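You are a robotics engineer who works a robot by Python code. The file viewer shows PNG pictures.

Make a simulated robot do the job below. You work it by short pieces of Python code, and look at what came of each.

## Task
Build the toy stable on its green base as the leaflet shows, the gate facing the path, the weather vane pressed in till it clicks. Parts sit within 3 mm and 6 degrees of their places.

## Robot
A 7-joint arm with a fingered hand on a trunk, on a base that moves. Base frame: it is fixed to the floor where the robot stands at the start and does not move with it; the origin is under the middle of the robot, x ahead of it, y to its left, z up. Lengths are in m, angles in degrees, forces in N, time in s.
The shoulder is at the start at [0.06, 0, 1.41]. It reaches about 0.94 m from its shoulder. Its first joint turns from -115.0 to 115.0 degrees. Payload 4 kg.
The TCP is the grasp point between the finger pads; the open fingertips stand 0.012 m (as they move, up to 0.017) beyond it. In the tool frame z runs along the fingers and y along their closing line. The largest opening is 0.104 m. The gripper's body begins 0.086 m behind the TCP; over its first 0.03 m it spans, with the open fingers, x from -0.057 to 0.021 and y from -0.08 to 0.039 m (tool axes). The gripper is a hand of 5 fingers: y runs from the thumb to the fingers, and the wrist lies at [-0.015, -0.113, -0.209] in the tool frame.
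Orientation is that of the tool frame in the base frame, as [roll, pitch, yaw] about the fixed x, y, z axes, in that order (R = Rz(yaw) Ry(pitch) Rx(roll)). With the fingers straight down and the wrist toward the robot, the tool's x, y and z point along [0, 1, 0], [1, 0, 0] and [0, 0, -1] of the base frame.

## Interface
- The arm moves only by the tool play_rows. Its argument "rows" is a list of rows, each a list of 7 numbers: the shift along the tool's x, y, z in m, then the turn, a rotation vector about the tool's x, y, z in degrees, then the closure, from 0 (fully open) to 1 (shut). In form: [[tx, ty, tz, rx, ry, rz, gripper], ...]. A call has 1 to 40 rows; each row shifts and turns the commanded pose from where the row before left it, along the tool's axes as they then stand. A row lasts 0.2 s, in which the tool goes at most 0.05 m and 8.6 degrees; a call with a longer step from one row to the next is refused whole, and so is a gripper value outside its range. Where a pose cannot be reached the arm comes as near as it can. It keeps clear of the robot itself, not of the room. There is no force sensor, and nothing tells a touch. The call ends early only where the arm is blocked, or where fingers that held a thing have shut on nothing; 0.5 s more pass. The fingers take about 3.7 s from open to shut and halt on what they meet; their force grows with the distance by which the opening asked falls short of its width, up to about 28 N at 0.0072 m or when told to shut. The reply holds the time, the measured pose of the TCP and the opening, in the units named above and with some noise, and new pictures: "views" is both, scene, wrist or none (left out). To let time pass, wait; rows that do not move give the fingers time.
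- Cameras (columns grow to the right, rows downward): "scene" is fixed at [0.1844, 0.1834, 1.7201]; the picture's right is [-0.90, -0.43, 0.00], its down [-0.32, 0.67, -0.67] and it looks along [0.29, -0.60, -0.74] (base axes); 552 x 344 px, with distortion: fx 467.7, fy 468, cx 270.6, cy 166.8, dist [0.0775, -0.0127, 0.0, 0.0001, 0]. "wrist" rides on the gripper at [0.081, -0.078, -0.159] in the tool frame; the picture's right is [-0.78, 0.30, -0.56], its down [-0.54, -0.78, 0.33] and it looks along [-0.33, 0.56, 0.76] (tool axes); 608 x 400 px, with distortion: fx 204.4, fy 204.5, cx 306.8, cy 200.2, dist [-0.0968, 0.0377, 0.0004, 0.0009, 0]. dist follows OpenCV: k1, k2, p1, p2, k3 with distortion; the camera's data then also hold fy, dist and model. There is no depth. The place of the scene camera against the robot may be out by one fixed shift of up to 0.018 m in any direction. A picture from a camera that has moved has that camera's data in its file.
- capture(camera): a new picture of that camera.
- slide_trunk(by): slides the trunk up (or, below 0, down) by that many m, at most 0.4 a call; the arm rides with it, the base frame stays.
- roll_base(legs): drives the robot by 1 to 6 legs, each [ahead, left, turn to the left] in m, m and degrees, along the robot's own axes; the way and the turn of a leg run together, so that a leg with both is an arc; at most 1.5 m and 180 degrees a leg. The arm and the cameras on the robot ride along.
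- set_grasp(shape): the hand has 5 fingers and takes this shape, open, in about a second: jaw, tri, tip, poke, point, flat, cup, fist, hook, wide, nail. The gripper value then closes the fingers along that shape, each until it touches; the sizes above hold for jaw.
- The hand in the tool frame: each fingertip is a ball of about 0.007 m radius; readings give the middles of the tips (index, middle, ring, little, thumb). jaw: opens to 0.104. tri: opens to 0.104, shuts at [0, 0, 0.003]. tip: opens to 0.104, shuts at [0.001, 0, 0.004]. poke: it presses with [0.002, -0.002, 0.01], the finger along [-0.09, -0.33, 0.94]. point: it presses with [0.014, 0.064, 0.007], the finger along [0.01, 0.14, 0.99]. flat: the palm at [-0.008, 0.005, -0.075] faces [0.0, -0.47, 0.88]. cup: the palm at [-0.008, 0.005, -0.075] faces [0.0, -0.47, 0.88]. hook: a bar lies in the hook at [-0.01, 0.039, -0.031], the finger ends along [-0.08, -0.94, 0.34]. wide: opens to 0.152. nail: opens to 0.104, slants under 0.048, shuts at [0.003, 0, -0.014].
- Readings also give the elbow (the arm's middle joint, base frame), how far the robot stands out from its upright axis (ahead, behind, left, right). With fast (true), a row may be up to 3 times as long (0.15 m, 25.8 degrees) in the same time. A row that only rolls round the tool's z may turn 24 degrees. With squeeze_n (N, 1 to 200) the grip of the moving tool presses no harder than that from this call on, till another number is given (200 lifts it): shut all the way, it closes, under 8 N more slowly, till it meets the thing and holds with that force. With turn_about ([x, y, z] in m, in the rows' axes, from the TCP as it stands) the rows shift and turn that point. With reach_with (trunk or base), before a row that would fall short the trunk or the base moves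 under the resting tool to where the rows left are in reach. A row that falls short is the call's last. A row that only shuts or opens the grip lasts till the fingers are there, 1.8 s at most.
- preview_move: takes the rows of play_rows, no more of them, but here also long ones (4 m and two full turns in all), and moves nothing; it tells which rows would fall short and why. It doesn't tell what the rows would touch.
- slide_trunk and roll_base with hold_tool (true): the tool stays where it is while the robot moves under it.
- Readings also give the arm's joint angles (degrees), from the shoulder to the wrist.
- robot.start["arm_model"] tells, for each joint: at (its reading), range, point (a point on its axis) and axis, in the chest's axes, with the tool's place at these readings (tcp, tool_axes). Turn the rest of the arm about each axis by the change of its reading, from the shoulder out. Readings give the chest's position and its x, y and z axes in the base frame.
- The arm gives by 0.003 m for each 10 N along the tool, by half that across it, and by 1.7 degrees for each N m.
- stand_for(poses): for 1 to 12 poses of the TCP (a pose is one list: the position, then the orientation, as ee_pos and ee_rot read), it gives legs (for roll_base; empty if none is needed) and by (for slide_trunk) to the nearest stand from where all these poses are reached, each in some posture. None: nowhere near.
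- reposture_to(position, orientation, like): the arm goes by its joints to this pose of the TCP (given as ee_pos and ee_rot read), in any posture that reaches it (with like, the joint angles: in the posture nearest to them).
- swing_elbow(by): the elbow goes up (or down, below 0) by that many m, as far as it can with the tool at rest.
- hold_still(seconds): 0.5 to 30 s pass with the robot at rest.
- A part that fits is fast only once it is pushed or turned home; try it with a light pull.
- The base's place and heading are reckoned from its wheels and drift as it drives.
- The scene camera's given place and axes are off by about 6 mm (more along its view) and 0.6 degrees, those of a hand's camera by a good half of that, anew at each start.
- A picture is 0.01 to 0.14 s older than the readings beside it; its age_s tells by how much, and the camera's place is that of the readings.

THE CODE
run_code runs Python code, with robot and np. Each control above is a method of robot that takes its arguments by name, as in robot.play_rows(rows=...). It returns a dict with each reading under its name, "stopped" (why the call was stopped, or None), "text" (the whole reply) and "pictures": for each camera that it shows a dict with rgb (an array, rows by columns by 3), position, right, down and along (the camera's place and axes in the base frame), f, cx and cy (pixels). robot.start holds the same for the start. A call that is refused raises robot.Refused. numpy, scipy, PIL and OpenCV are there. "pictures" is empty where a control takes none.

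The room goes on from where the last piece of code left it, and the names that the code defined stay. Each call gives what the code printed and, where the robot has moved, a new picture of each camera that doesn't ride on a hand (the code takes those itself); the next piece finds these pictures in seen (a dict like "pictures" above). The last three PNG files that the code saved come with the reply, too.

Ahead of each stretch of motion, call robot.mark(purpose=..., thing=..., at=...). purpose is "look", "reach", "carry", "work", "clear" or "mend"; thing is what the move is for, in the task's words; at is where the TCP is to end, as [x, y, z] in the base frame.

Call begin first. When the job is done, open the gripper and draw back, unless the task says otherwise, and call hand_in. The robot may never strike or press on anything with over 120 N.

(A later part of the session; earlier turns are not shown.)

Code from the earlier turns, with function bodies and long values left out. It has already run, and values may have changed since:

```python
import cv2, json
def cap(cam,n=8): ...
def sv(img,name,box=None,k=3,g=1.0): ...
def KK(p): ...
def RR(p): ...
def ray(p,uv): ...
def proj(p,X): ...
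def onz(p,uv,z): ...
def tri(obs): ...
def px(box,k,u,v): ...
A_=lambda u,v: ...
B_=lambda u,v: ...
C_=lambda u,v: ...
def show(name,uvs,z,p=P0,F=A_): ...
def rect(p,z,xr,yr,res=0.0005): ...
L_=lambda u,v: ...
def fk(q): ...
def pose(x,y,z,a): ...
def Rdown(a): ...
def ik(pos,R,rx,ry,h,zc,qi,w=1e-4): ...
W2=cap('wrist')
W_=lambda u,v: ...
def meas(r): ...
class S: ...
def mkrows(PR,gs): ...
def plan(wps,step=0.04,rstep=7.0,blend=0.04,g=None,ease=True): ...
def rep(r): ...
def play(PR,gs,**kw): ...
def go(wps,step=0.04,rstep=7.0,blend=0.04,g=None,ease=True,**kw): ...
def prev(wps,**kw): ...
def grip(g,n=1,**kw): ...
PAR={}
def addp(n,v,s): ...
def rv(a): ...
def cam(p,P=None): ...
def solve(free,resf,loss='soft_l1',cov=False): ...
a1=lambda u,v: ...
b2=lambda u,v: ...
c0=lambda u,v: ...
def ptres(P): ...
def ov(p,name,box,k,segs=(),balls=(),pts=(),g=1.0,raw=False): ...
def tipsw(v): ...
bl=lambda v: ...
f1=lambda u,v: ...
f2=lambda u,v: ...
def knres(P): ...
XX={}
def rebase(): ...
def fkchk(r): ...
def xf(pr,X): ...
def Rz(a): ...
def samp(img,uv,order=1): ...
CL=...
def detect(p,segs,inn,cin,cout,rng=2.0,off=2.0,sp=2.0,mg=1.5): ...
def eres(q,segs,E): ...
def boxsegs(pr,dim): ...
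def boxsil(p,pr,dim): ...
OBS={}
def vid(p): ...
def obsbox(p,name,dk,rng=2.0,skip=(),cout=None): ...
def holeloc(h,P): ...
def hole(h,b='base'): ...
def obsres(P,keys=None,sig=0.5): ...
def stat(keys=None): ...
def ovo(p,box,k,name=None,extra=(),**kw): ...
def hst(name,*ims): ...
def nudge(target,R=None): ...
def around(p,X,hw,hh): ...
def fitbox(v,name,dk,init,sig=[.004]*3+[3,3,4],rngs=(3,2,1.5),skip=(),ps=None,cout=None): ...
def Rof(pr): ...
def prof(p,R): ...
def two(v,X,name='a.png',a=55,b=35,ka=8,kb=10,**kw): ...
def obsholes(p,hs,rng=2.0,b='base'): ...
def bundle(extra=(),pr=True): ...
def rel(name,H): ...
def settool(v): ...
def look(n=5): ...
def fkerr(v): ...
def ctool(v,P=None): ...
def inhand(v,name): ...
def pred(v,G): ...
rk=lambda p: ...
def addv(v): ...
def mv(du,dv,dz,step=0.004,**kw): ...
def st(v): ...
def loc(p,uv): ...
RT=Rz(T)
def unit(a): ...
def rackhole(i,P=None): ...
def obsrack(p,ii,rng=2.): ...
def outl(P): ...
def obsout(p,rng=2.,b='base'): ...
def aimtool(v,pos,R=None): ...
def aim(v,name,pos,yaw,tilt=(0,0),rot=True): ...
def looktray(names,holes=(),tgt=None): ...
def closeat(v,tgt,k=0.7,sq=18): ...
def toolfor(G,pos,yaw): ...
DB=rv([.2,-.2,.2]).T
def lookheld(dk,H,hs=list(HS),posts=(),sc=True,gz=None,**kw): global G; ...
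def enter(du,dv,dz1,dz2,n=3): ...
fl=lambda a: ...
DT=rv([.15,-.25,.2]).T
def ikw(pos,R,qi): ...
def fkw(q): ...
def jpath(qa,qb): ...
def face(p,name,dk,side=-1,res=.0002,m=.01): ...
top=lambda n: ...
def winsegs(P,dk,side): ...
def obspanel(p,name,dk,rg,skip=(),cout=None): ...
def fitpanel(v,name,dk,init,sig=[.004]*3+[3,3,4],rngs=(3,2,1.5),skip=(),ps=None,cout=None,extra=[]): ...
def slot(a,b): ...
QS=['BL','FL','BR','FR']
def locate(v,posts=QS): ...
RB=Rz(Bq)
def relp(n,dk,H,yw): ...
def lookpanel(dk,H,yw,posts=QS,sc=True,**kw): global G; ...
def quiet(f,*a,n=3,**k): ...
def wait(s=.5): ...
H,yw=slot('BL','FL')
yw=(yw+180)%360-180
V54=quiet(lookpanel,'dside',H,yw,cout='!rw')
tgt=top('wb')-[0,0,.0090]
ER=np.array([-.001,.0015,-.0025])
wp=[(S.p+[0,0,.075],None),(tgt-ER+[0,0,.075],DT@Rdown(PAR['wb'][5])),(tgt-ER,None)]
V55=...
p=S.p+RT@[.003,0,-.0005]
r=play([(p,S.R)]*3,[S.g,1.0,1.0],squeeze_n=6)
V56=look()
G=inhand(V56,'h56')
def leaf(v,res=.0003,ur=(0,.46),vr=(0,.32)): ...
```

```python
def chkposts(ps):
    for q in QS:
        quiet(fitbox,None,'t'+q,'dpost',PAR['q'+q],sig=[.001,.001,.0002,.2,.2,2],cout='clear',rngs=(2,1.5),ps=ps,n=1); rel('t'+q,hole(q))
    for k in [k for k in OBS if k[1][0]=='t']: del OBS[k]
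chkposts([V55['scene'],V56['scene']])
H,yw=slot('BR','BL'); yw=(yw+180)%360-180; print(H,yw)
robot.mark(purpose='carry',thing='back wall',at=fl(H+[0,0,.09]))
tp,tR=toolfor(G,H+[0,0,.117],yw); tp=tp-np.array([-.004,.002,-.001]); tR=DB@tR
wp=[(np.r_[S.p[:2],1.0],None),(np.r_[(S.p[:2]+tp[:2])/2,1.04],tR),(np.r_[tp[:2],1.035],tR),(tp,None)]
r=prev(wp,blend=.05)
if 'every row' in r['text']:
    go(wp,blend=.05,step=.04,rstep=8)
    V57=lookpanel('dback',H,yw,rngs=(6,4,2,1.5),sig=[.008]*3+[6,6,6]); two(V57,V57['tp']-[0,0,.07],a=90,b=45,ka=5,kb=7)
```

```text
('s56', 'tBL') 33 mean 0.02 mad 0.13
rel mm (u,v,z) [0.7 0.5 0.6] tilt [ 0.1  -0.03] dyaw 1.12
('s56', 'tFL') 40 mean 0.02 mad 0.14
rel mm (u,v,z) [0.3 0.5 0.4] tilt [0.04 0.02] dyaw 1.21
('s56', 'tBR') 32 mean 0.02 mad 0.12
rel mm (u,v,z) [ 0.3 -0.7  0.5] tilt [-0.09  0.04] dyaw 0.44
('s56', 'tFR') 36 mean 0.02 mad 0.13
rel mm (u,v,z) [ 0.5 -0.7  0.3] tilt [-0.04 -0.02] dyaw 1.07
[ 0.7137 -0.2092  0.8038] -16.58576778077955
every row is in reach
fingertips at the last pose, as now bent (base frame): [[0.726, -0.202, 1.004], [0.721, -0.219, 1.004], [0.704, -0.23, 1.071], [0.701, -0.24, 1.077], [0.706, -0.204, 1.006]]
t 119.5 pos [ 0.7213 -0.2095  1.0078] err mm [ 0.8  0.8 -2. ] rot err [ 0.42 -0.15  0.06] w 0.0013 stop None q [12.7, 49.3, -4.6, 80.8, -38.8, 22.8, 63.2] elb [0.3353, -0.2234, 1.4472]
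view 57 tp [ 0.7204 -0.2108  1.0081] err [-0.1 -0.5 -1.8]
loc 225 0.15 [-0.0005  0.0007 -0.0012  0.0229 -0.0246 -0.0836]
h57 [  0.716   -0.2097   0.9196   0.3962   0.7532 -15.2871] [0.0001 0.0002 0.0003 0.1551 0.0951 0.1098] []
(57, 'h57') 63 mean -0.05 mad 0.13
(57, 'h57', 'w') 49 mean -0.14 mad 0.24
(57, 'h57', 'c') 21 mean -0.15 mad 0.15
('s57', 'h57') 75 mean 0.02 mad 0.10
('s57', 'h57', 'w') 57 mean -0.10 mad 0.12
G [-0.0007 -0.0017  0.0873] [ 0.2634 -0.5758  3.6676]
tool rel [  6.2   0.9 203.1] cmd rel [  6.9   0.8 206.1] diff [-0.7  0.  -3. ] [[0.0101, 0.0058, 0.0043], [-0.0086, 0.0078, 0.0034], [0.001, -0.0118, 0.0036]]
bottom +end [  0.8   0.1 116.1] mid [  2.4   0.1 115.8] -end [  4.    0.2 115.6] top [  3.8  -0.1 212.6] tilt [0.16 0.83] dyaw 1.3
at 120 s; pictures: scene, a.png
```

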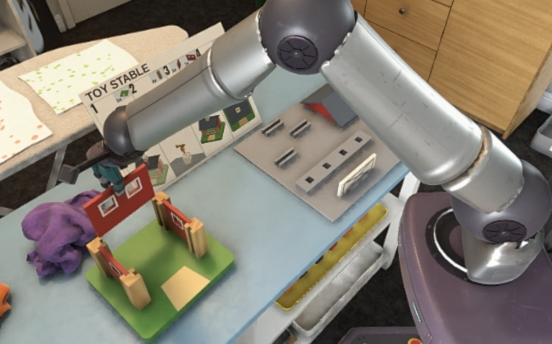

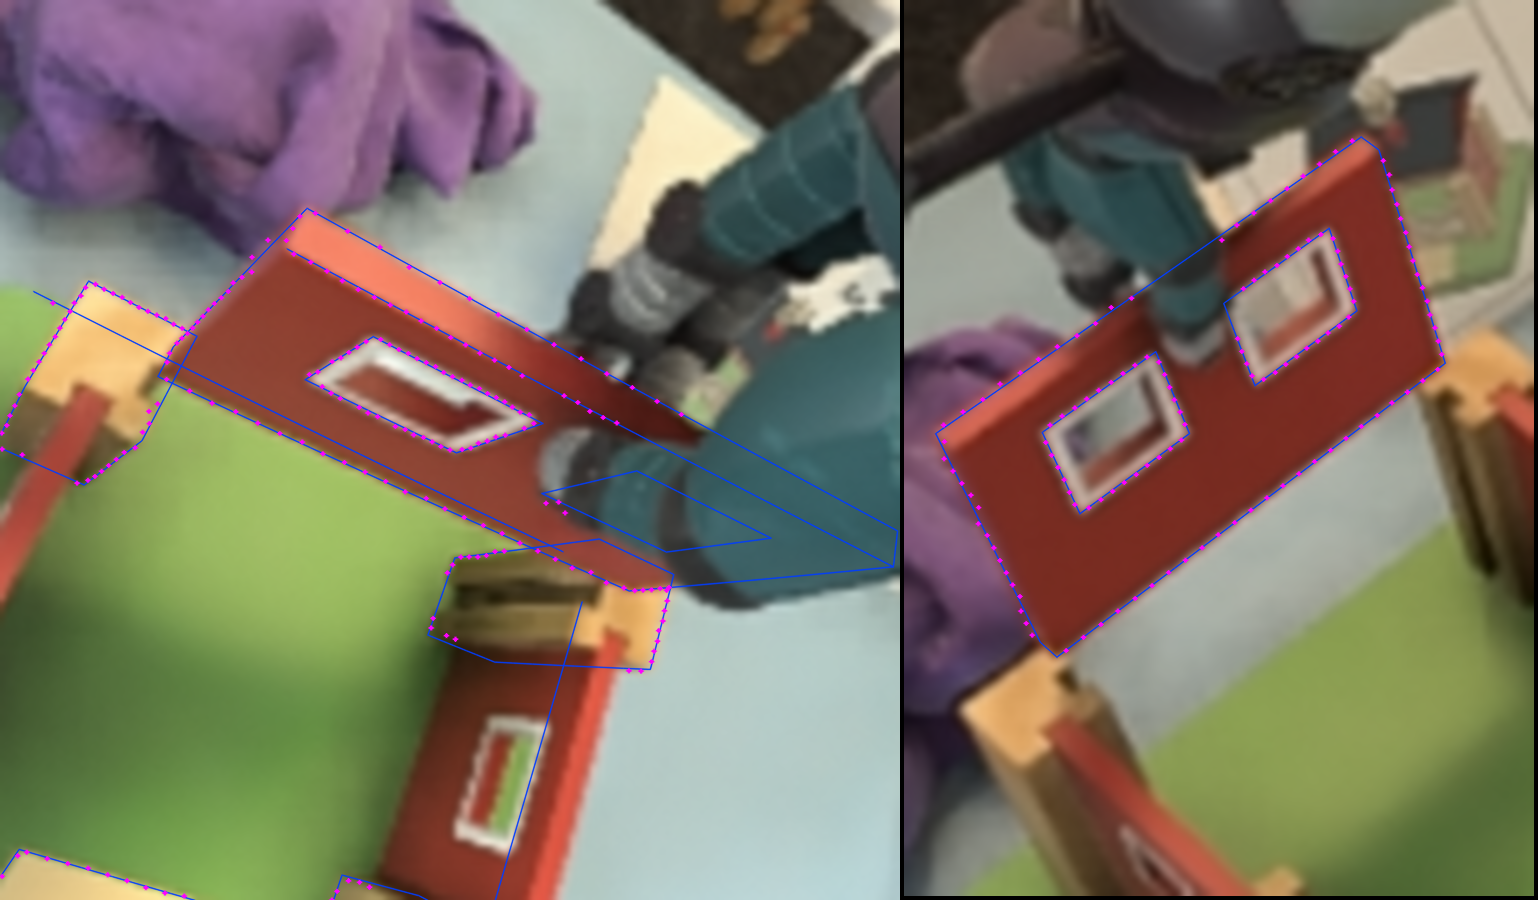

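```python
go([aim(V57,'h57',H+[0,0,.1055]+RB@[.0006,0,0],yw)],step=.005,rstep=3,ease=False)
V58=quiet(lookpanel,'dback',H,yw,rngs=(4,3,2,1.5))
```

```text
t 120.5 pos [ 0.7154 -0.2074  0.9967] err mm [-2.3  2.  -2.8] rot err [ 0.27 -0.06  0.26] w 0.0013 stop None q [9.5, 50.1, -8.2, 82.1, -39.7, 21.2, 67.5] elb [0.3342, -0.2078, 1.4445]
G [-0.0005 -0.0019  0.0872] [ 0.3504 -0.5     3.6819]
tool rel [  1.1   1.7 193.3] cmd rel [  3.9   0.9 195.8] diff [-2.8  0.8 -2.5] [[0.0101, 0.0058, 0.0043], [-0.0086, 0.0078, 0.0034], [0.001, -0.0118, 0.0036]]
bottom +end [ -2.    0.7 106. ] mid [ -1.7   0.7 106.1] -end [ -1.5   0.7 106.2] top [ -1.6   0.8 202.9] tilt [-0.09  0.09] dyaw 0.19
at 121 s; pictures: scene
```

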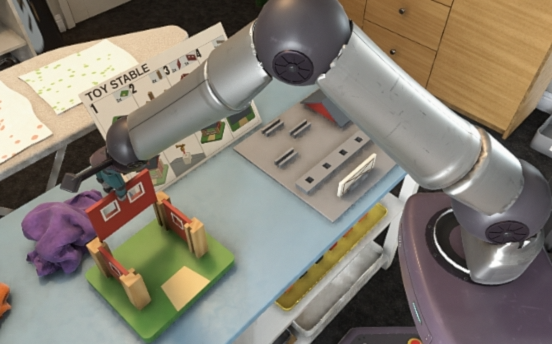

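```python
mv(1.3,-0.5,-2.2)
V59=quiet(lookpanel,'dback',H,yw)
```

```text
t 121.1 pos [ 0.7161 -0.2089  0.9957] err mm [-2.7  1.4 -1.6] rot err [ 0.36 -0.1   0.26] w 0.0013 stop None q [9.6, 50.4, -8.2, 81.8, -39.7, 21.1, 67.4] elb [0.3368, -0.2083, 1.4421]
G [-0.0005 -0.0018  0.0874] [ 0.3763 -0.4946  3.6755]
tool rel [  2.5   1.1 191.8] cmd rel [  5.2   0.4 193.6] diff [-2.7  0.7 -1.8] [[0.0101, 0.0058, 0.0043], [-0.0086, 0.0078, 0.0034], [0.001, -0.0118, 0.0036]]
bottom +end [ -0.5   0.  104.3] mid [ -0.3   0.  104.4] -end [ -0.    0.  104.5] top [ -0.1   0.1 201.2] tilt [-0.08  0.1 ] dyaw 0.21
at 121 s; pictures: scene
```

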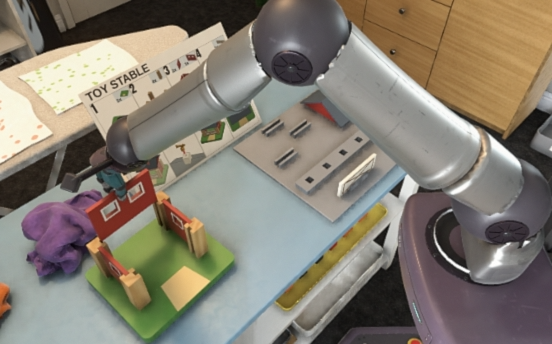

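```python
enter(0.3,0,-1,-8)
V60=quiet(lookpanel,'dback',H,yw,cout='!rw')
```

```text
t 122.3 pos [ 0.7153 -0.2084  0.9876] err mm [-3.8  1.9 -0.7] rot err [ 0.36 -0.1   0.26] w 0.0013 stop None q [9.0, 51.4, -9.1, 81.9, -39.9, 20.1, 68.3] elb [0.341, -0.2045, 1.4386]
G [-0.0003 -0.0015  0.0874] [ 0.4683 -0.5837  3.8805]
tool rel [  1.7   1.3 183.3] cmd rel [  5.5   0.4 184.6] diff [-3.8  1.  -1.3] [[0.0101, 0.0058, 0.0043], [-0.0086, 0.0078, 0.0034], [0.001, -0.0118, 0.0036]]
bottom +end [-1.3  0.5 96. ] mid [-0.8  0.5 95.9] -end [-0.3  0.5 95.9] top [ -0.8   0.4 192.7] tilt [ 0.03 -0.01] dyaw 0.4
at 122 s; pictures: scene
```

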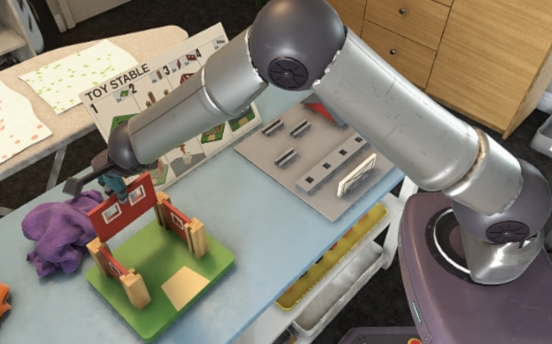

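```python
mv(1.2,-0.5,-48,step=.008)
V61=quiet(lookpanel,'dback',H,yw,cout='!rw')
```

```text
t 124.1 pos [ 0.7162 -0.2084  0.9389] err mm [-3.9  2.8 -1.4] rot err [ 0.18 -0.03  0.16] w 0.0013 stop None q [6.2, 57.8, -13.5, 80.7, -39.9, 15.1, 72.4] elb [0.3559, -0.1851, 1.4066]
G [-0.0001 -0.0018  0.0874] [ 0.6544 -0.4477  3.8266]
tool rel [  2.2   1.2 133.8] cmd rel [  6.7  -0.1 136.6] diff [-4.5  1.3 -2.8] [[0.0101, 0.0058, 0.0043], [-0.0086, 0.0078, 0.0034], [0.001, -0.0118, 0.0036]]
bottom +end [-1.   0.6 46.7] mid [-0.7  0.6 46.5] -end [-0.3  0.6 46.2] top [ -0.4   0.2 143.3] tilt [0.2  0.17] dyaw 0.3
at 124 s; pictures: scene
```

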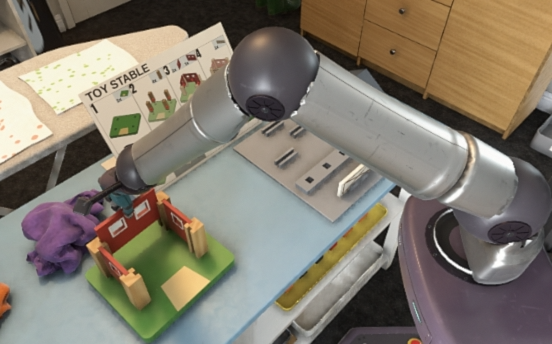

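```python
go([(S.p+RB@[.0008,-.0006,-.0448],None)],step=.008)
V62=look(); locate(V62); st(V62)
addp('wB',[*(H+[0,0,.003]),0,0,yw],[.001]*3+[1,1,1])
two(V62,V62['tp']-[0,0,.05]+RB@[0,.02,0],a=100,b=45,ka=4.5,kb=7,extra=boxsegs(PAR['wB'],PAR['dback']))
```

```text
t 125.8 pos [ 0.7173 -0.2089  0.8951] err mm [-3.4  3.1 -0.4] rot err [ 0.27 -0.06  0.16] w 0.0013 stop None q [4.2, 64.0, -17.1, 78.7, -39.1, 11.2, 75.4] elb [0.3676, -0.1679, 1.3749]
view 62 tp [ 0.7184 -0.2093  0.8941] err [-2.3  2.7 -1.4]
tool rel [ 3.1  0.2 90.4] cmd rel [ 7.5 -0.7 91.8] diff [-4.4  0.9 -1.4] [[0.0101, 0.0058, 0.0043], [-0.0086, 0.0078, 0.0034], [0.001, -0.0118, 0.0036]]
at 126 s; pictures: scene, a.png
```

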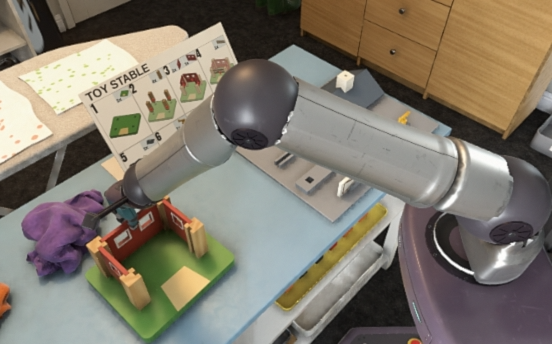

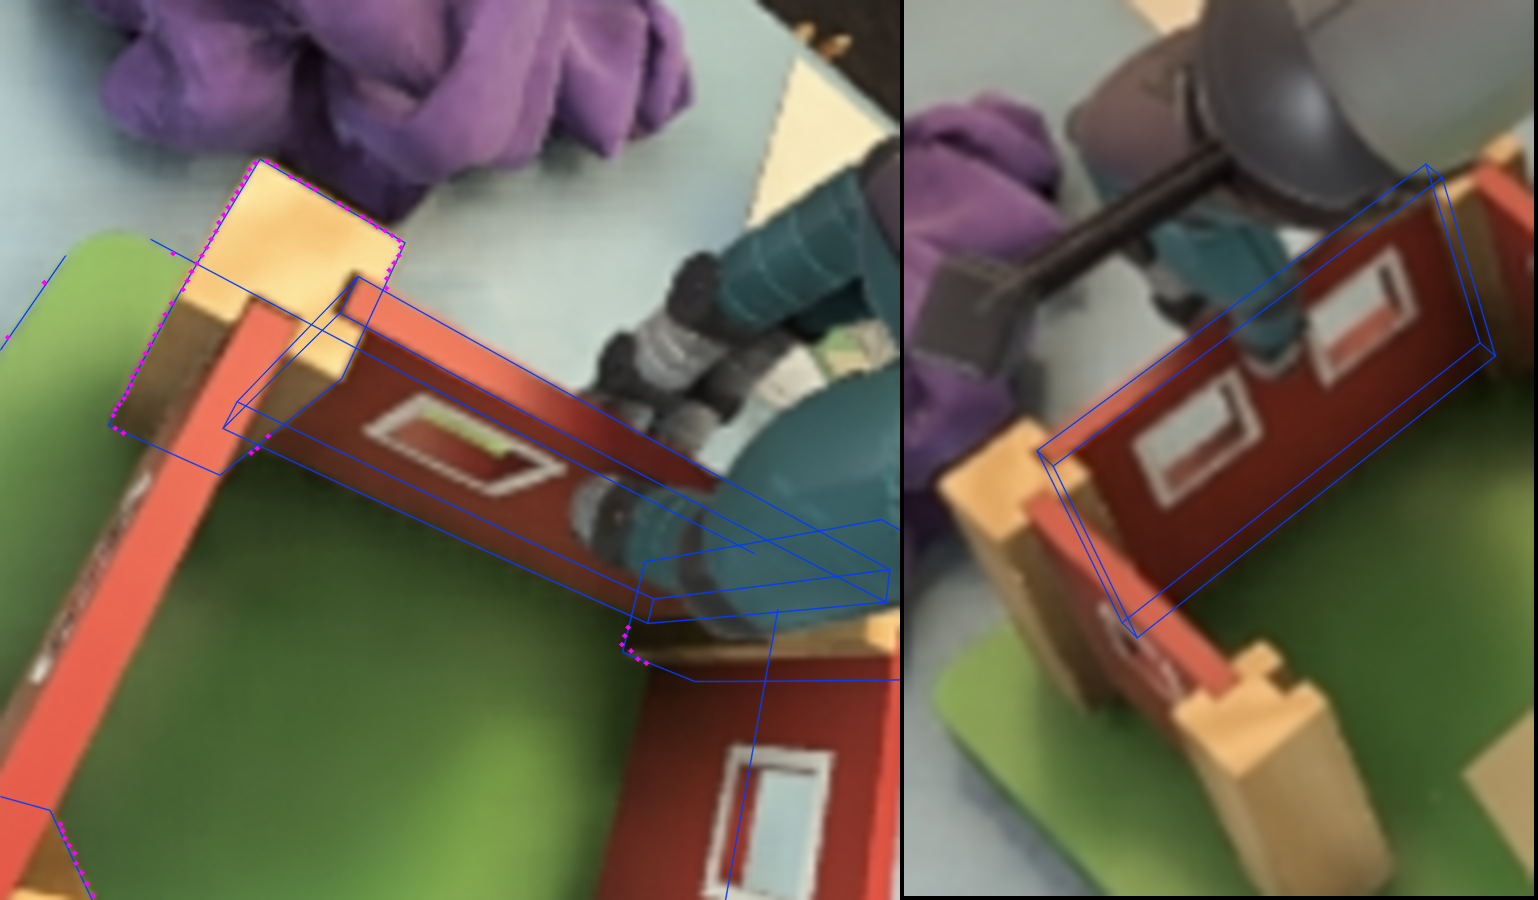

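```python
robot.mark(purpose='clear',thing='back wall',at=fl(H+[0,0,.15]))
grip(.72)
tgt=top('gt')-[0,0,.011]+RT@[.001,.005,0]; print(tgt,PAR['gt'],PAR['dgate'])
robot.mark(purpose='reach',thing='gate',at=fl(tgt))
ER=np.array([-.0025,.0015,-.003])
wp=[(S.p+[0,0,.075],None),([.56,-.30,.965],DT@Rdown(PAR['gt'][5])),(tgt-ER+[0,0,.07],None),(tgt-ER,None)]
r=prev(wp,blend=.05)
if 'every row' in r['text']:
    go(wp,blend=0.05,step=.045,rstep=8)
    V63=looktray(['gt'],[0,1],tgt)
    two(V63,V63['tp']-[0,0,.02],a=100,ka=4.5,kb=8); sv(V63['scene'],'b.png',(70,170,250,344),5)
```

```text
t 127.4 pos [ 0.7174 -0.2089  0.8952] err mm [-3.3  3.1 -0.3] rot err [ 0.27 -0.06  0.16] w 0.0279 stop None q [4.2, 64.0, -17.1, 78.7, -39.1, 11.2, 75.4] elb [0.3676, -0.1679, 1.3749]
[ 0.3371 -0.6085  0.8297] [  0.3346  -0.6129   0.7917   0.002   -0.0078 -19.093 ] [0.0084 0.141  0.049 ]
every row is in reach
fingertips at the last pose, as now bent (base frame): [[0.361, -0.607, 0.824], [0.354, -0.622, 0.824], [0.323, -0.63, 0.884], [0.318, -0.639, 0.89], [0.315, -0.6, 0.825]]
t 132.0 pos [ 0.3356 -0.6091  0.83  ] err mm [-4.   0.9 -2.7] rot err [ 0.22 -0.06 -0.01] w 0.0279 stop None q [44.9, 82.0, -48.4, 116.1, -42.7, -71.7, 45.5] elb [0.407, -0.3945, 1.2684]
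view 63 tp [ 0.3378 -0.6086  0.8304] err [-1.8  1.4 -2.2]
(63, 'gt') 10 mean -0.07 mad 0.11
(63, 'rack') 46 mean -0.06 mad 0.10
tool [ 0.3371 -0.6085  0.8294] rot [-0.0529  0.2792 -0.4877]
tool-target (u,v,z) mm [ 0.   0.  -0.2]
at 132 s; pictures: scene, a.png, b.png
```

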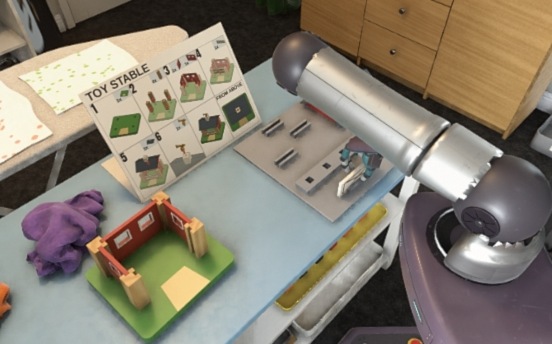

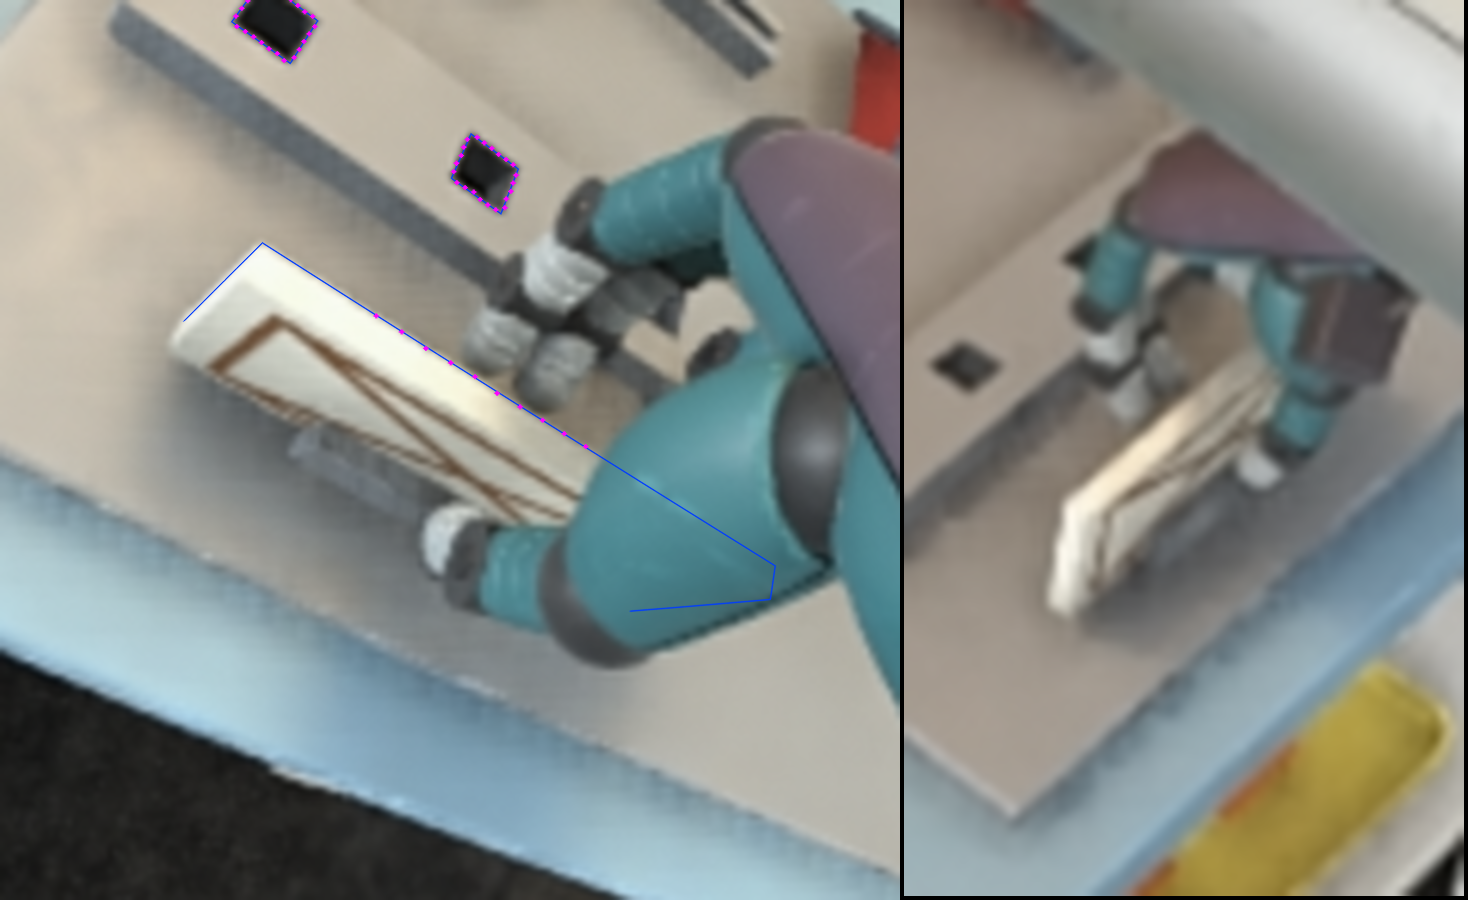

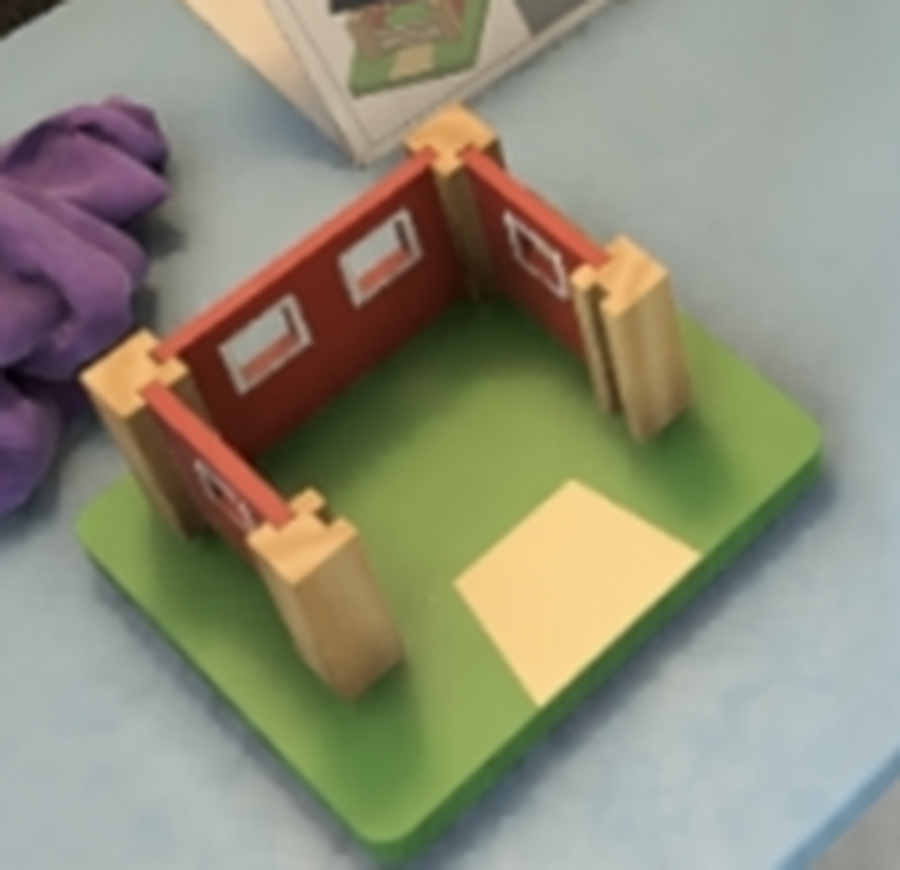

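```python
CL['white']=lambda c:(c.min(-1)>75)&(c[...,1]>c[...,0]*.925)&(c[...,1]<c[...,0]*1.15)&(c[...,2]>c[...,0]*.72)&(c[...,2]<c[...,0]*1.0)
CL['!white']=lambda c:~CL['white'](c)
r=grip(1.0,n=2,squeeze_n=5); print(r['fingertips'])
V64=looktray([],[0,1],tgt)
fitpanel(V64,'h64','dgate',PAR['gt'],sig=[.002,.001,.0005,1,3,3],skip=(0,2,4,6),cout='any'); G=inhand(V64,'h64'); print(G)
two(V64,V64['tp']-[0,0,.02],'b.png',a=100,ka=4.5,kb=8)
H,yw=slot('FR','FL'); yw=(yw+180)%360-180; H=H+RB@[.0002,0,0]; print(H,yw)
robot.mark(purpose='carry',thing='gate',at=fl(H+[0,0,.041]))
tp,tR=toolfor(G,H+[0,0,.117],yw); tp=tp-np.array([-.002,.003,-.002]); tR=DB@tR
wp=[(S.p+[0,0,.10],None),(np.r_[(S.p[:2]+tp[:2])/2,.99],tR),(np.r_[tp[:2],.99],tR),(tp,None)]
r=prev(wp,blend=.05)
```

```text
t 133.9 pos [ 0.3357 -0.6091  0.8299] err mm [-3.9  0.9 -2.8] rot err [ 0.22 -0.06 -0.01] w 0.0032 stop None q [44.9, 82.0, -48.4, 116.1, -42.7, -71.7, 45.5] elb [0.407, -0.3945, 1.2684]
[[0.0099, 0.0082, 0.0036], [-0.0093, 0.0089, 0.0044], [-0.0246, -0.0067, -0.0618], [-0.0358, -0.0066, -0.0664], [-0.0008, -0.0101, 0.0026]]
view 64 tp [ 0.338  -0.6086  0.8303] err [-1.6  1.4 -2.3]
(64, 'rack') 45 mean -0.08 mad 0.10
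tool [ 0.3372 -0.6085  0.8294] rot [-0.0522  0.2441 -0.4947]
tool-target (u,v,z) mm [ 0.1  0.1 -0.3]
h64 [  0.3345  -0.6124   0.7917   0.0661  -0.038  -18.8373] [0.0007 0.0004 0.0005 0.5206 0.8658 0.3179] []
(64, 'h64') 26 mean 0.03 mad 0.09
(64, 'h64', 'c') 9 mean -0.01 mad 0.10
('s64', 'h64') 20 mean -0.06 mad 0.11
(array([-0.0045, -0.0011,  0.0377]), array([[ 0.0097,  0.9999, -0.0036],
       [ 0.9999, -0.0097, -0.004 ],
       [-0.004 , -0.0035, -1.    ]]))
[ 0.6081 -0.178   0.8038] -16.769507824677476
every row is in reach
fingertips at the last pose, as now bent (base frame): [[0.619, -0.169, 0.954], [0.615, -0.186, 0.954], [0.595, -0.197, 1.02], [0.591, -0.207, 1.025], [0.6, -0.172, 0.955]]
at 134 s; pictures: scene, b.png
```

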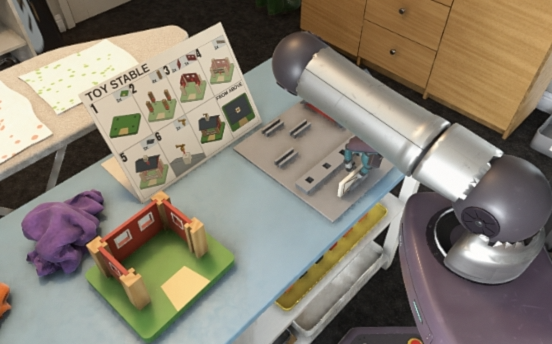

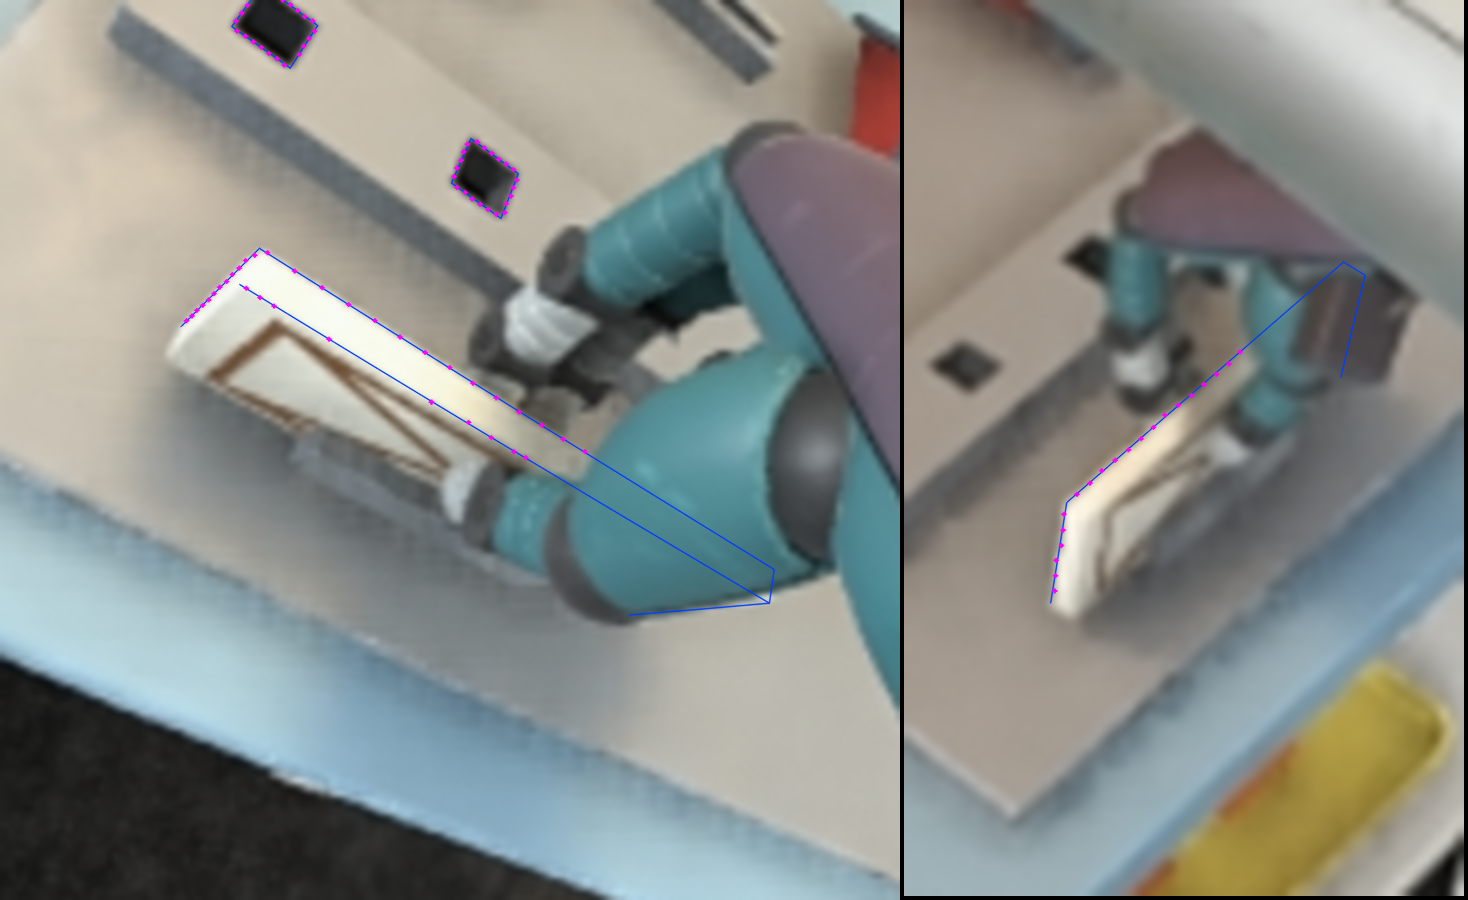

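```python
go(wp,blend=.05,step=.04,rstep=8)
V65=lookpanel('dgate',H,yw,rngs=(6,4,2,1.5),sig=[.004,.004,.002]+[4,6,6]); two(V65,V65['tp']-[0,0,.03],a=100,b=45,ka=4.5,kb=7)
```

```text
t 138.5 pos [ 0.608  -0.174   0.9586] err mm [-4.7  2.9 -1.8] rot err [ 0.16 -0.01  0.03] w 0.003 stop None q [-12.9, 48.4, -27.0, 103.4, -55.0, 5.8, 96.9] elb [0.2823, -0.1217, 1.4513]
view 65 tp [ 0.6087 -0.1742  0.9587] err [-4.   2.7 -1.7]
loc 205 0.18 [-0.0001  0.     -0.0007 -0.0072  0.0229 -0.0274]
h65 [  0.6051  -0.1779   0.9218   0.2626   0.5948 -16.2823] [0.0004 0.0003 0.001  0.3625 0.2748 0.2672] []
(65, 'h65') 36 mean -0.01 mad 0.15
(65, 'h65', 'c') 13 mean -0.00 mad 0.09
('s65', 'h65') 46 mean 0.08 mad 0.22
G [-0.0044 -0.0019  0.0363] [0.3955 0.1501 1.3154]
tool rel [ -0.7   3.8 154.3] cmd rel [  4.1   2.3 156.7] diff [-4.8  1.5 -2.4] [[0.0099, 0.0082, 0.0036], [-0.0088, 0.0091, 0.0045], [-0.0008, -0.0101, 0.0026]]
bottom +end [ -3.5  -0.7 118.2] mid [ -2.9  -0.7 118.1] -end [ -2.3  -0.7 118. ] top [ -2.4  -0.8 167.1] tilt [0.08 0.65] dyaw 0.49
at 138 s; pictures: scene, a.png
```

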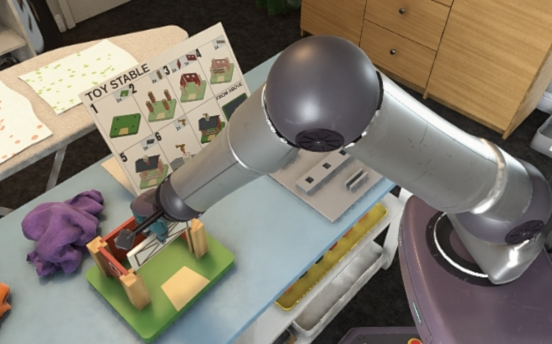

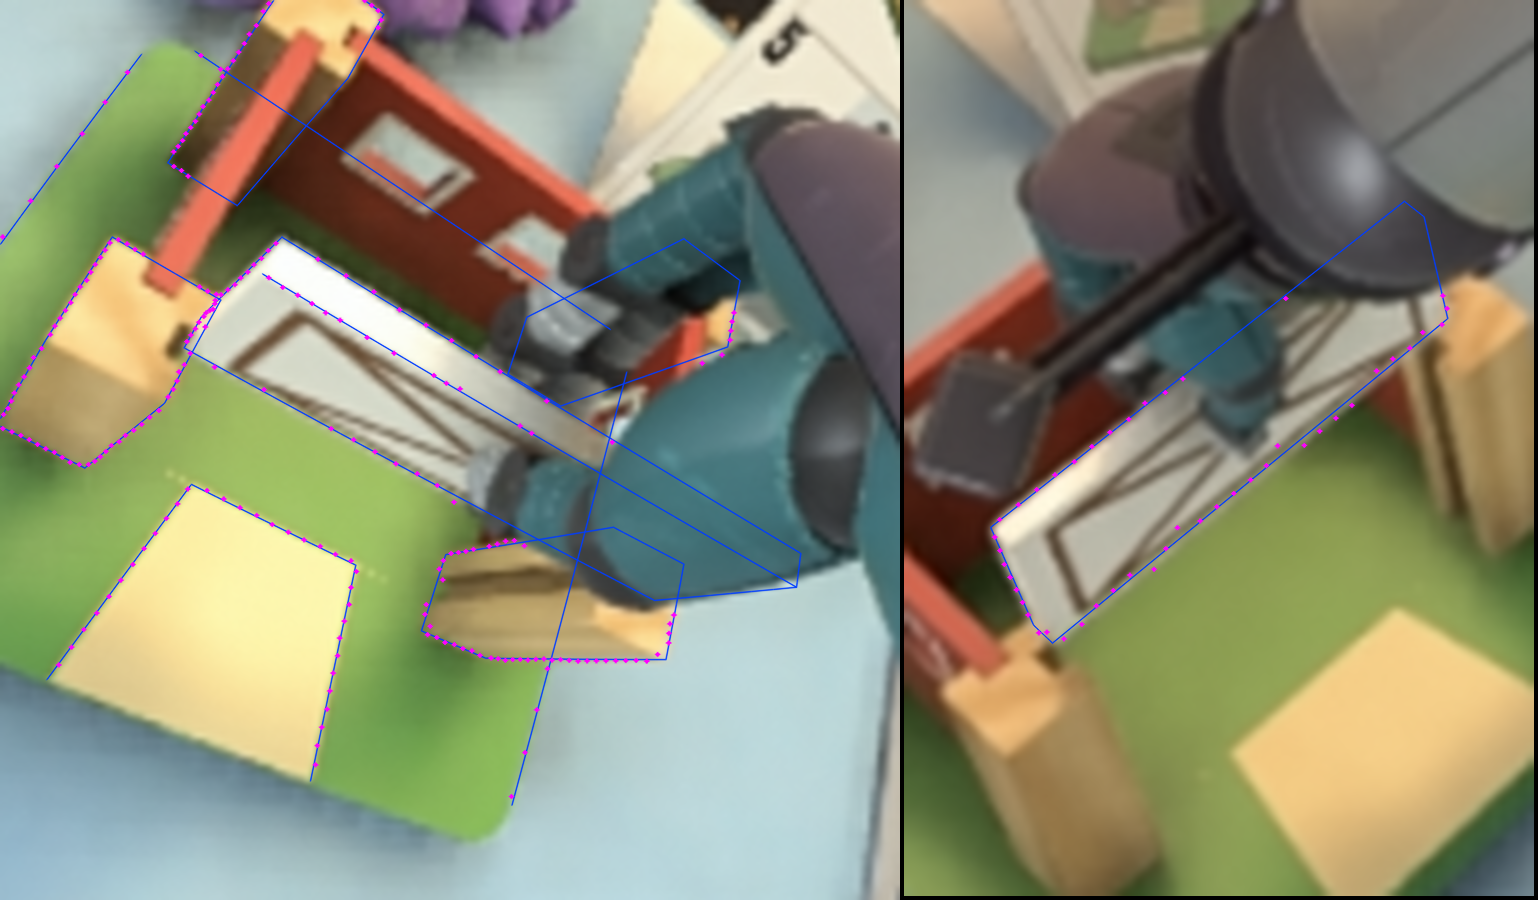

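```python
G[0][2]=.0377; SG=[.004,.004,.0003,4,6,6]
quiet(fitpanel,V65,'h65','dgate',pred(V65,G),sig=SG); relp('h65','dgate',H,yw); G=inhand(V65,'h65')
go([aim(V65,'h65',H+[0,0,.1055]+RB@[-.0006,0,0],yw)],step=.005,rstep=3,ease=False)
G[0][2]=.0377; V66=quiet(lookpanel,'dgate',H,yw,rngs=(4,3,2,1.5),sig=SG)
```

```text
(65, 'h65') 35 mean 0.02 mad 0.15
(65, 'h65', 'c') 10 mean -0.10 mad 0.14
('s65', 'h65') 45 mean 0.10 mad 0.26
bottom +end [ -3.1  -0.8 117. ] mid [ -2.3  -0.8 116.7] -end [ -1.5  -0.8 116.5] top [ -1.5  -1.  165.7] tilt [0.18 0.88] dyaw 0.65
t 139.4 pos [ 0.6108 -0.1734  0.9466] err mm [-3.3  3.  -2.6] rot err [ 0.16 -0.23 -0.01] w 0.0023 stop None q [-17.3, 52.3, -32.3, 103.1, -53.5, 2.7, 100.2] elb [0.2814, -0.096, 1.4358]
G [-0.0049 -0.001   0.0376] [ 0.0717 -0.4597  1.4155]
tool rel [  0.6   5.6 142.4] cmd rel [  5.3   3.3 145.5] diff [-4.7  2.4 -3. ] [[0.0099, 0.0082, 0.0036], [-0.0089, 0.009, 0.0037], [-0.0003, -0.0108, 0.0034]]
bottom +end [  0.1   0.4 104.3] mid [ -0.    0.4 104.8] -end [ -0.1   0.5 105.4] top [ -1.1   0.8 153.8] tilt [-0.46 -1.2 ] dyaw -0.08
at 139 s; pictures: scene
```

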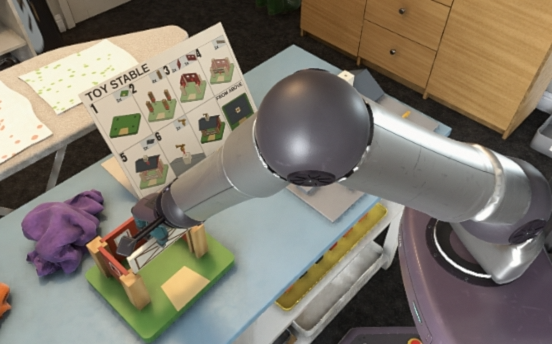

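```python
enter(0.2,-0.3,-1,-8)
G[0][2]=.0377; V67=quiet(lookpanel,'dgate',H,yw,sig=SG); two(V67,V67['tp']-[0,0,.03],a=100,b=45,ka=4.5,kb=7)
```

```text
t 140.7 pos [ 0.6104 -0.1735  0.9382] err mm [-3.8  3.2 -2. ] rot err [ 0.13 -0.33 -0.01] w 0.0023 stop None q [-18.3, 54.3, -33.7, 102.8, -52.7, 1.2, 100.9] elb [0.2804, -0.0866, 1.4243]
G [-0.0053 -0.0007  0.0375] [-0.3973 -0.8342  1.2736]
tool rel [  1.    4.6 134. ] cmd rel [  5.5   3.  136.5] diff [-4.5  1.7 -2.4] [[0.0099, 0.0082, 0.0036], [-0.0089, 0.009, 0.0037], [-0.0003, -0.0108, 0.0034]]
bottom +end [ 0.9 -0.9 95.5] mid [ 0.7 -0.9 96.5] -end [ 0.4 -0.9 97.5] top [ -0.7  -0.2 145.5] tilt [-0.82 -1.59] dyaw -0.22
at 141 s; pictures: scene, a.png
```

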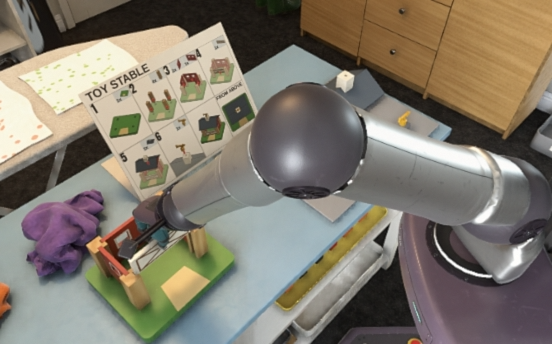

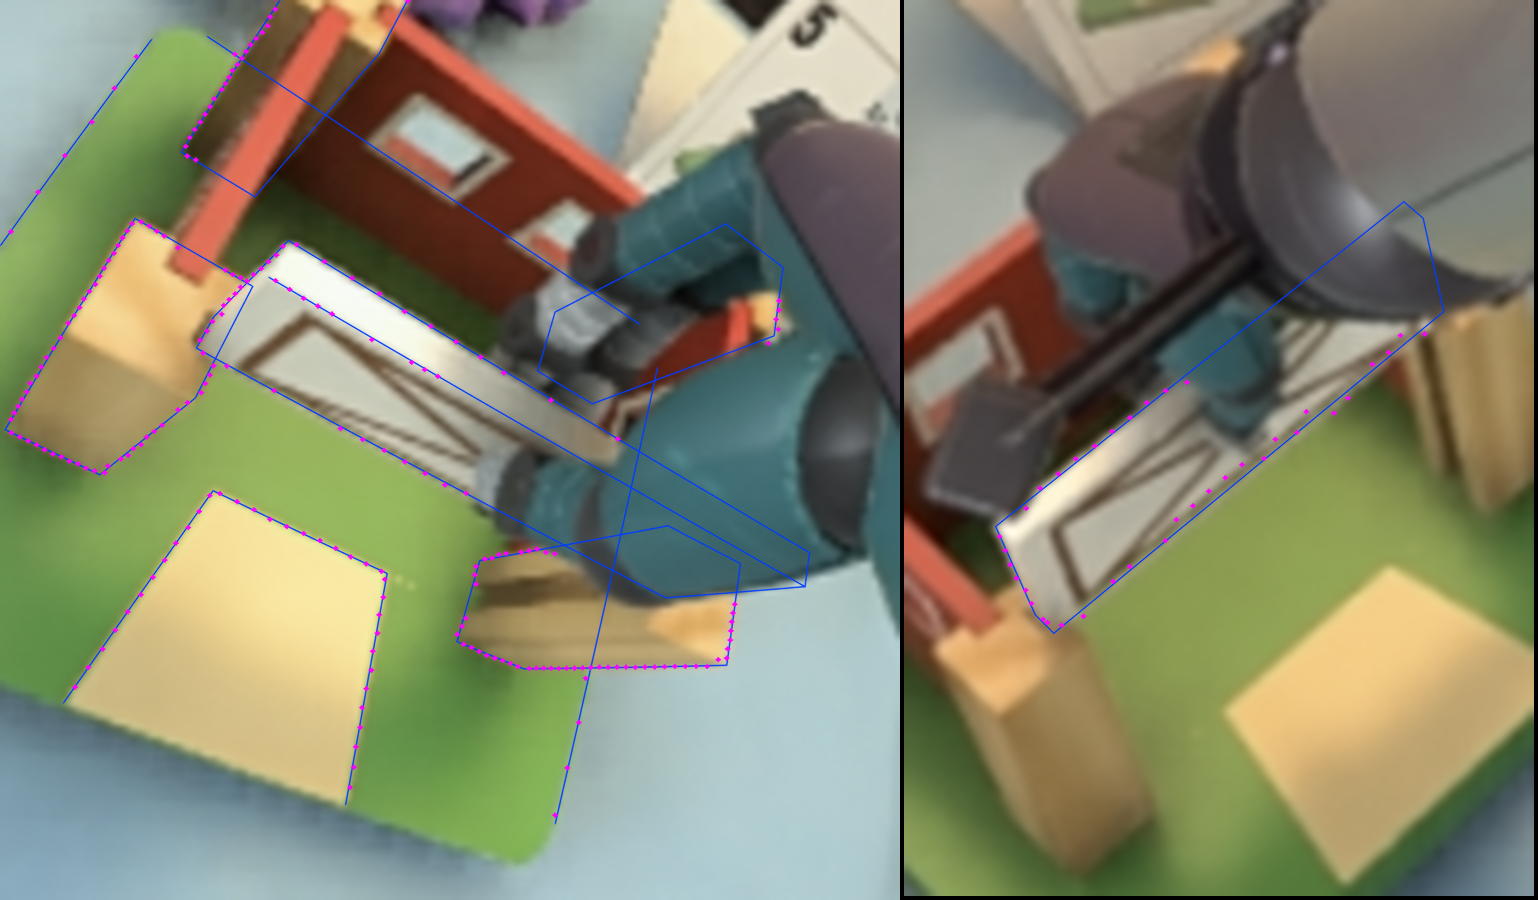

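```python
R1_=rv(RB@[.4,1.0,0])@S.R
go([(S.p+RB@[.0002,.0002,-.016],R1_),(S.p+RB@[.0004,0,-.048],R1_)],step=.008,blend=.001,ease=False)
G[0][2]=.0377; V68=quiet(lookpanel,'dgate',H,yw,sig=[.002,.001,.0003,1,2,2]); two(V68,V68['tp']-[0,0,.03],a=100,b=45,ka=4.5,kb=7)
```

```text
t 142.3 pos [ 0.6108 -0.1735  0.8886] err mm [-3.8  3.3 -3.6] rot err [ 0.31 -0.19 -0.02] w 0.0023 stop None q [-19.8, 63.3, -36.4, 100.1, -48.1, -4.2, 102.2] elb [0.2964, -0.0617, 1.3764]
G [-0.0046  0.002   0.0376] [ 0.3276 -4.2919  1.5983]
tool rel [ 1.6  4.4 84.9] cmd rel [ 5.9  3.  88.5] diff [-4.3  1.4 -3.6] [[0.0099, 0.0082, 0.0036], [-0.0089, 0.009, 0.0037], [-0.0003, -0.0108, 0.0034]]
bottom +end [ 3.2 -0.3 47.5] mid [ 3.3 -0.3 47.3] -end [ 3.3 -0.3 47. ] top [-0.1 -0.5 96.1] tilt [ 0.23 -3.96] dyaw 0.03
at 142 s; pictures: scene, a.png
```

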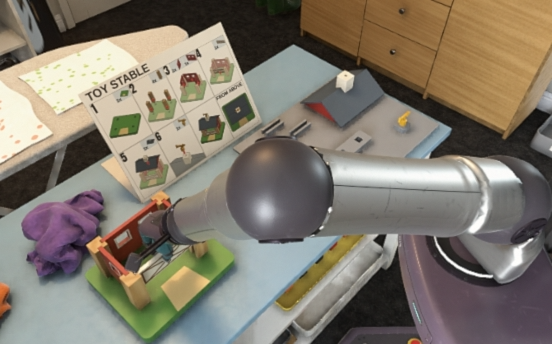

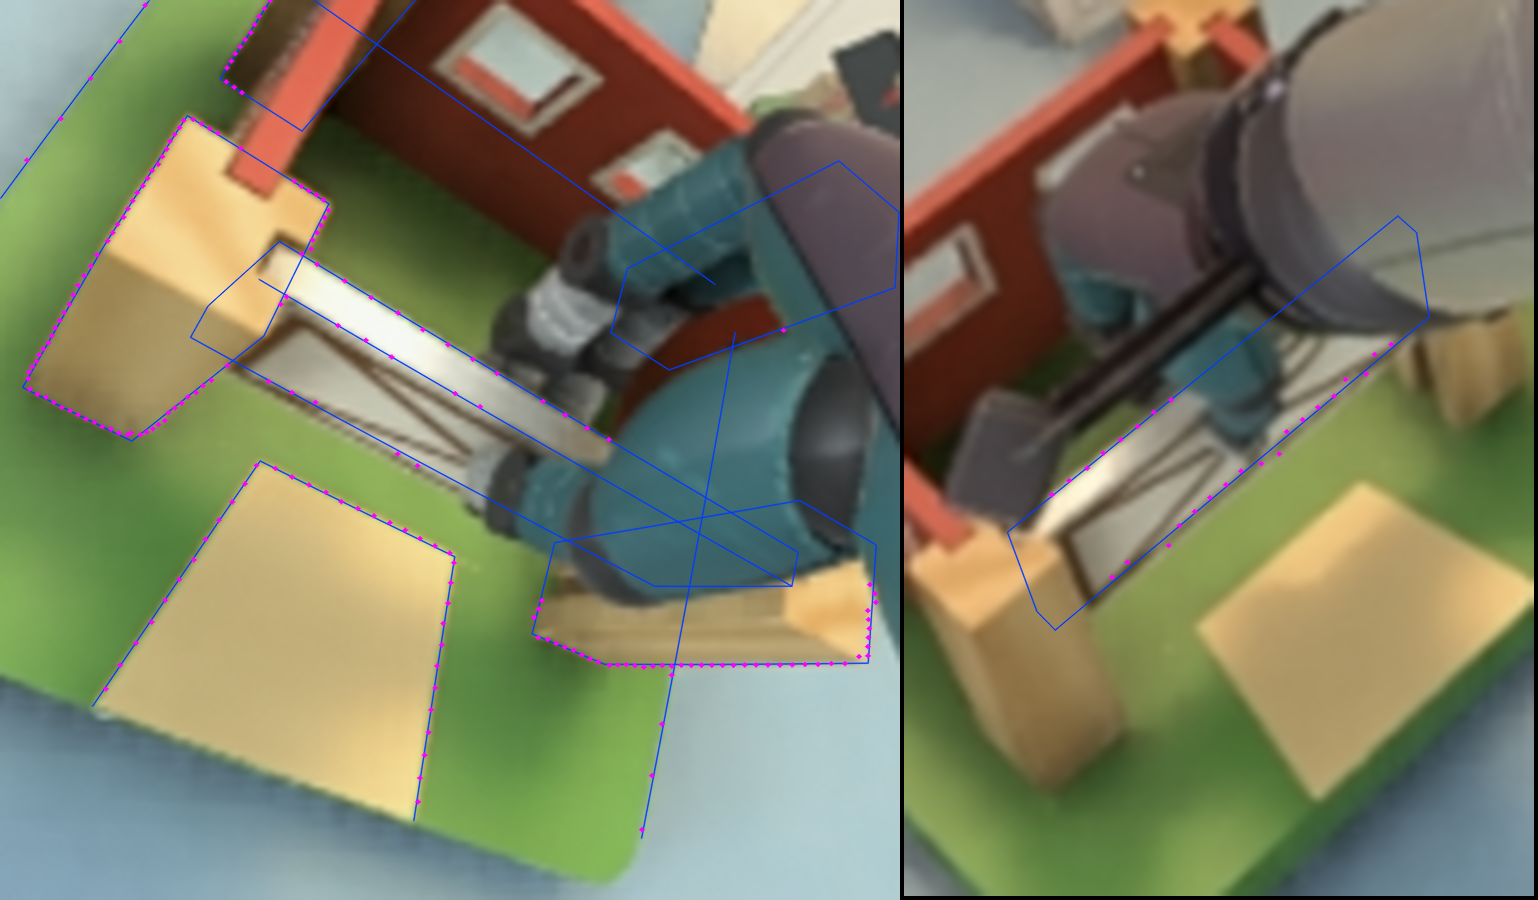

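```python
go([(S.p+RB@[.0002,0,-.0452],None)],step=.008)
V69=look(); locate(V69); st(V69)
addp('wG',[*(H+[0,0,.003]),0,0,yw],[.001]*3+[1,1,1])
two(V69,V69['tp']-[0,0,.03],a=110,b=45,ka=4.2,kb=7,extra=boxsegs(PAR['wG'],PAR['dgate']))
sv(V55['scene'],'b.png',(290,55,420,145),12,g=.7)
hst('c.png',ov(V55,None,(300,230,480,400),4.5,g=.7),ov(W2,None,(290,240,420,340),6,g=.8))
```

```text
t 144.2 pos [ 0.6112 -0.1744  0.8445] err mm [-3.6  2.5 -2.5] rot err [ 0.28 -0.28 -0.02] w 0.0022 stop None q [-22.8, 73.0, -40.5, 97.1, -46.0, -9.2, 107.9] elb [0.2967, -0.0343, 1.3209]
view 69 tp [ 0.611  -0.1737  0.845 ] err [-3.7  3.2 -2.1]
tool rel [ 2.1  4.1 40.5] cmd rel [ 6.1  3.  43.3] diff [-4.   1.2 -2.7] [[0.0099, 0.0082, 0.0036], [-0.0089, 0.009, 0.0037], [-0.0003, -0.0108, 0.0034]]
at 144 s; pictures: scene, a.png, b.png, c.png
```

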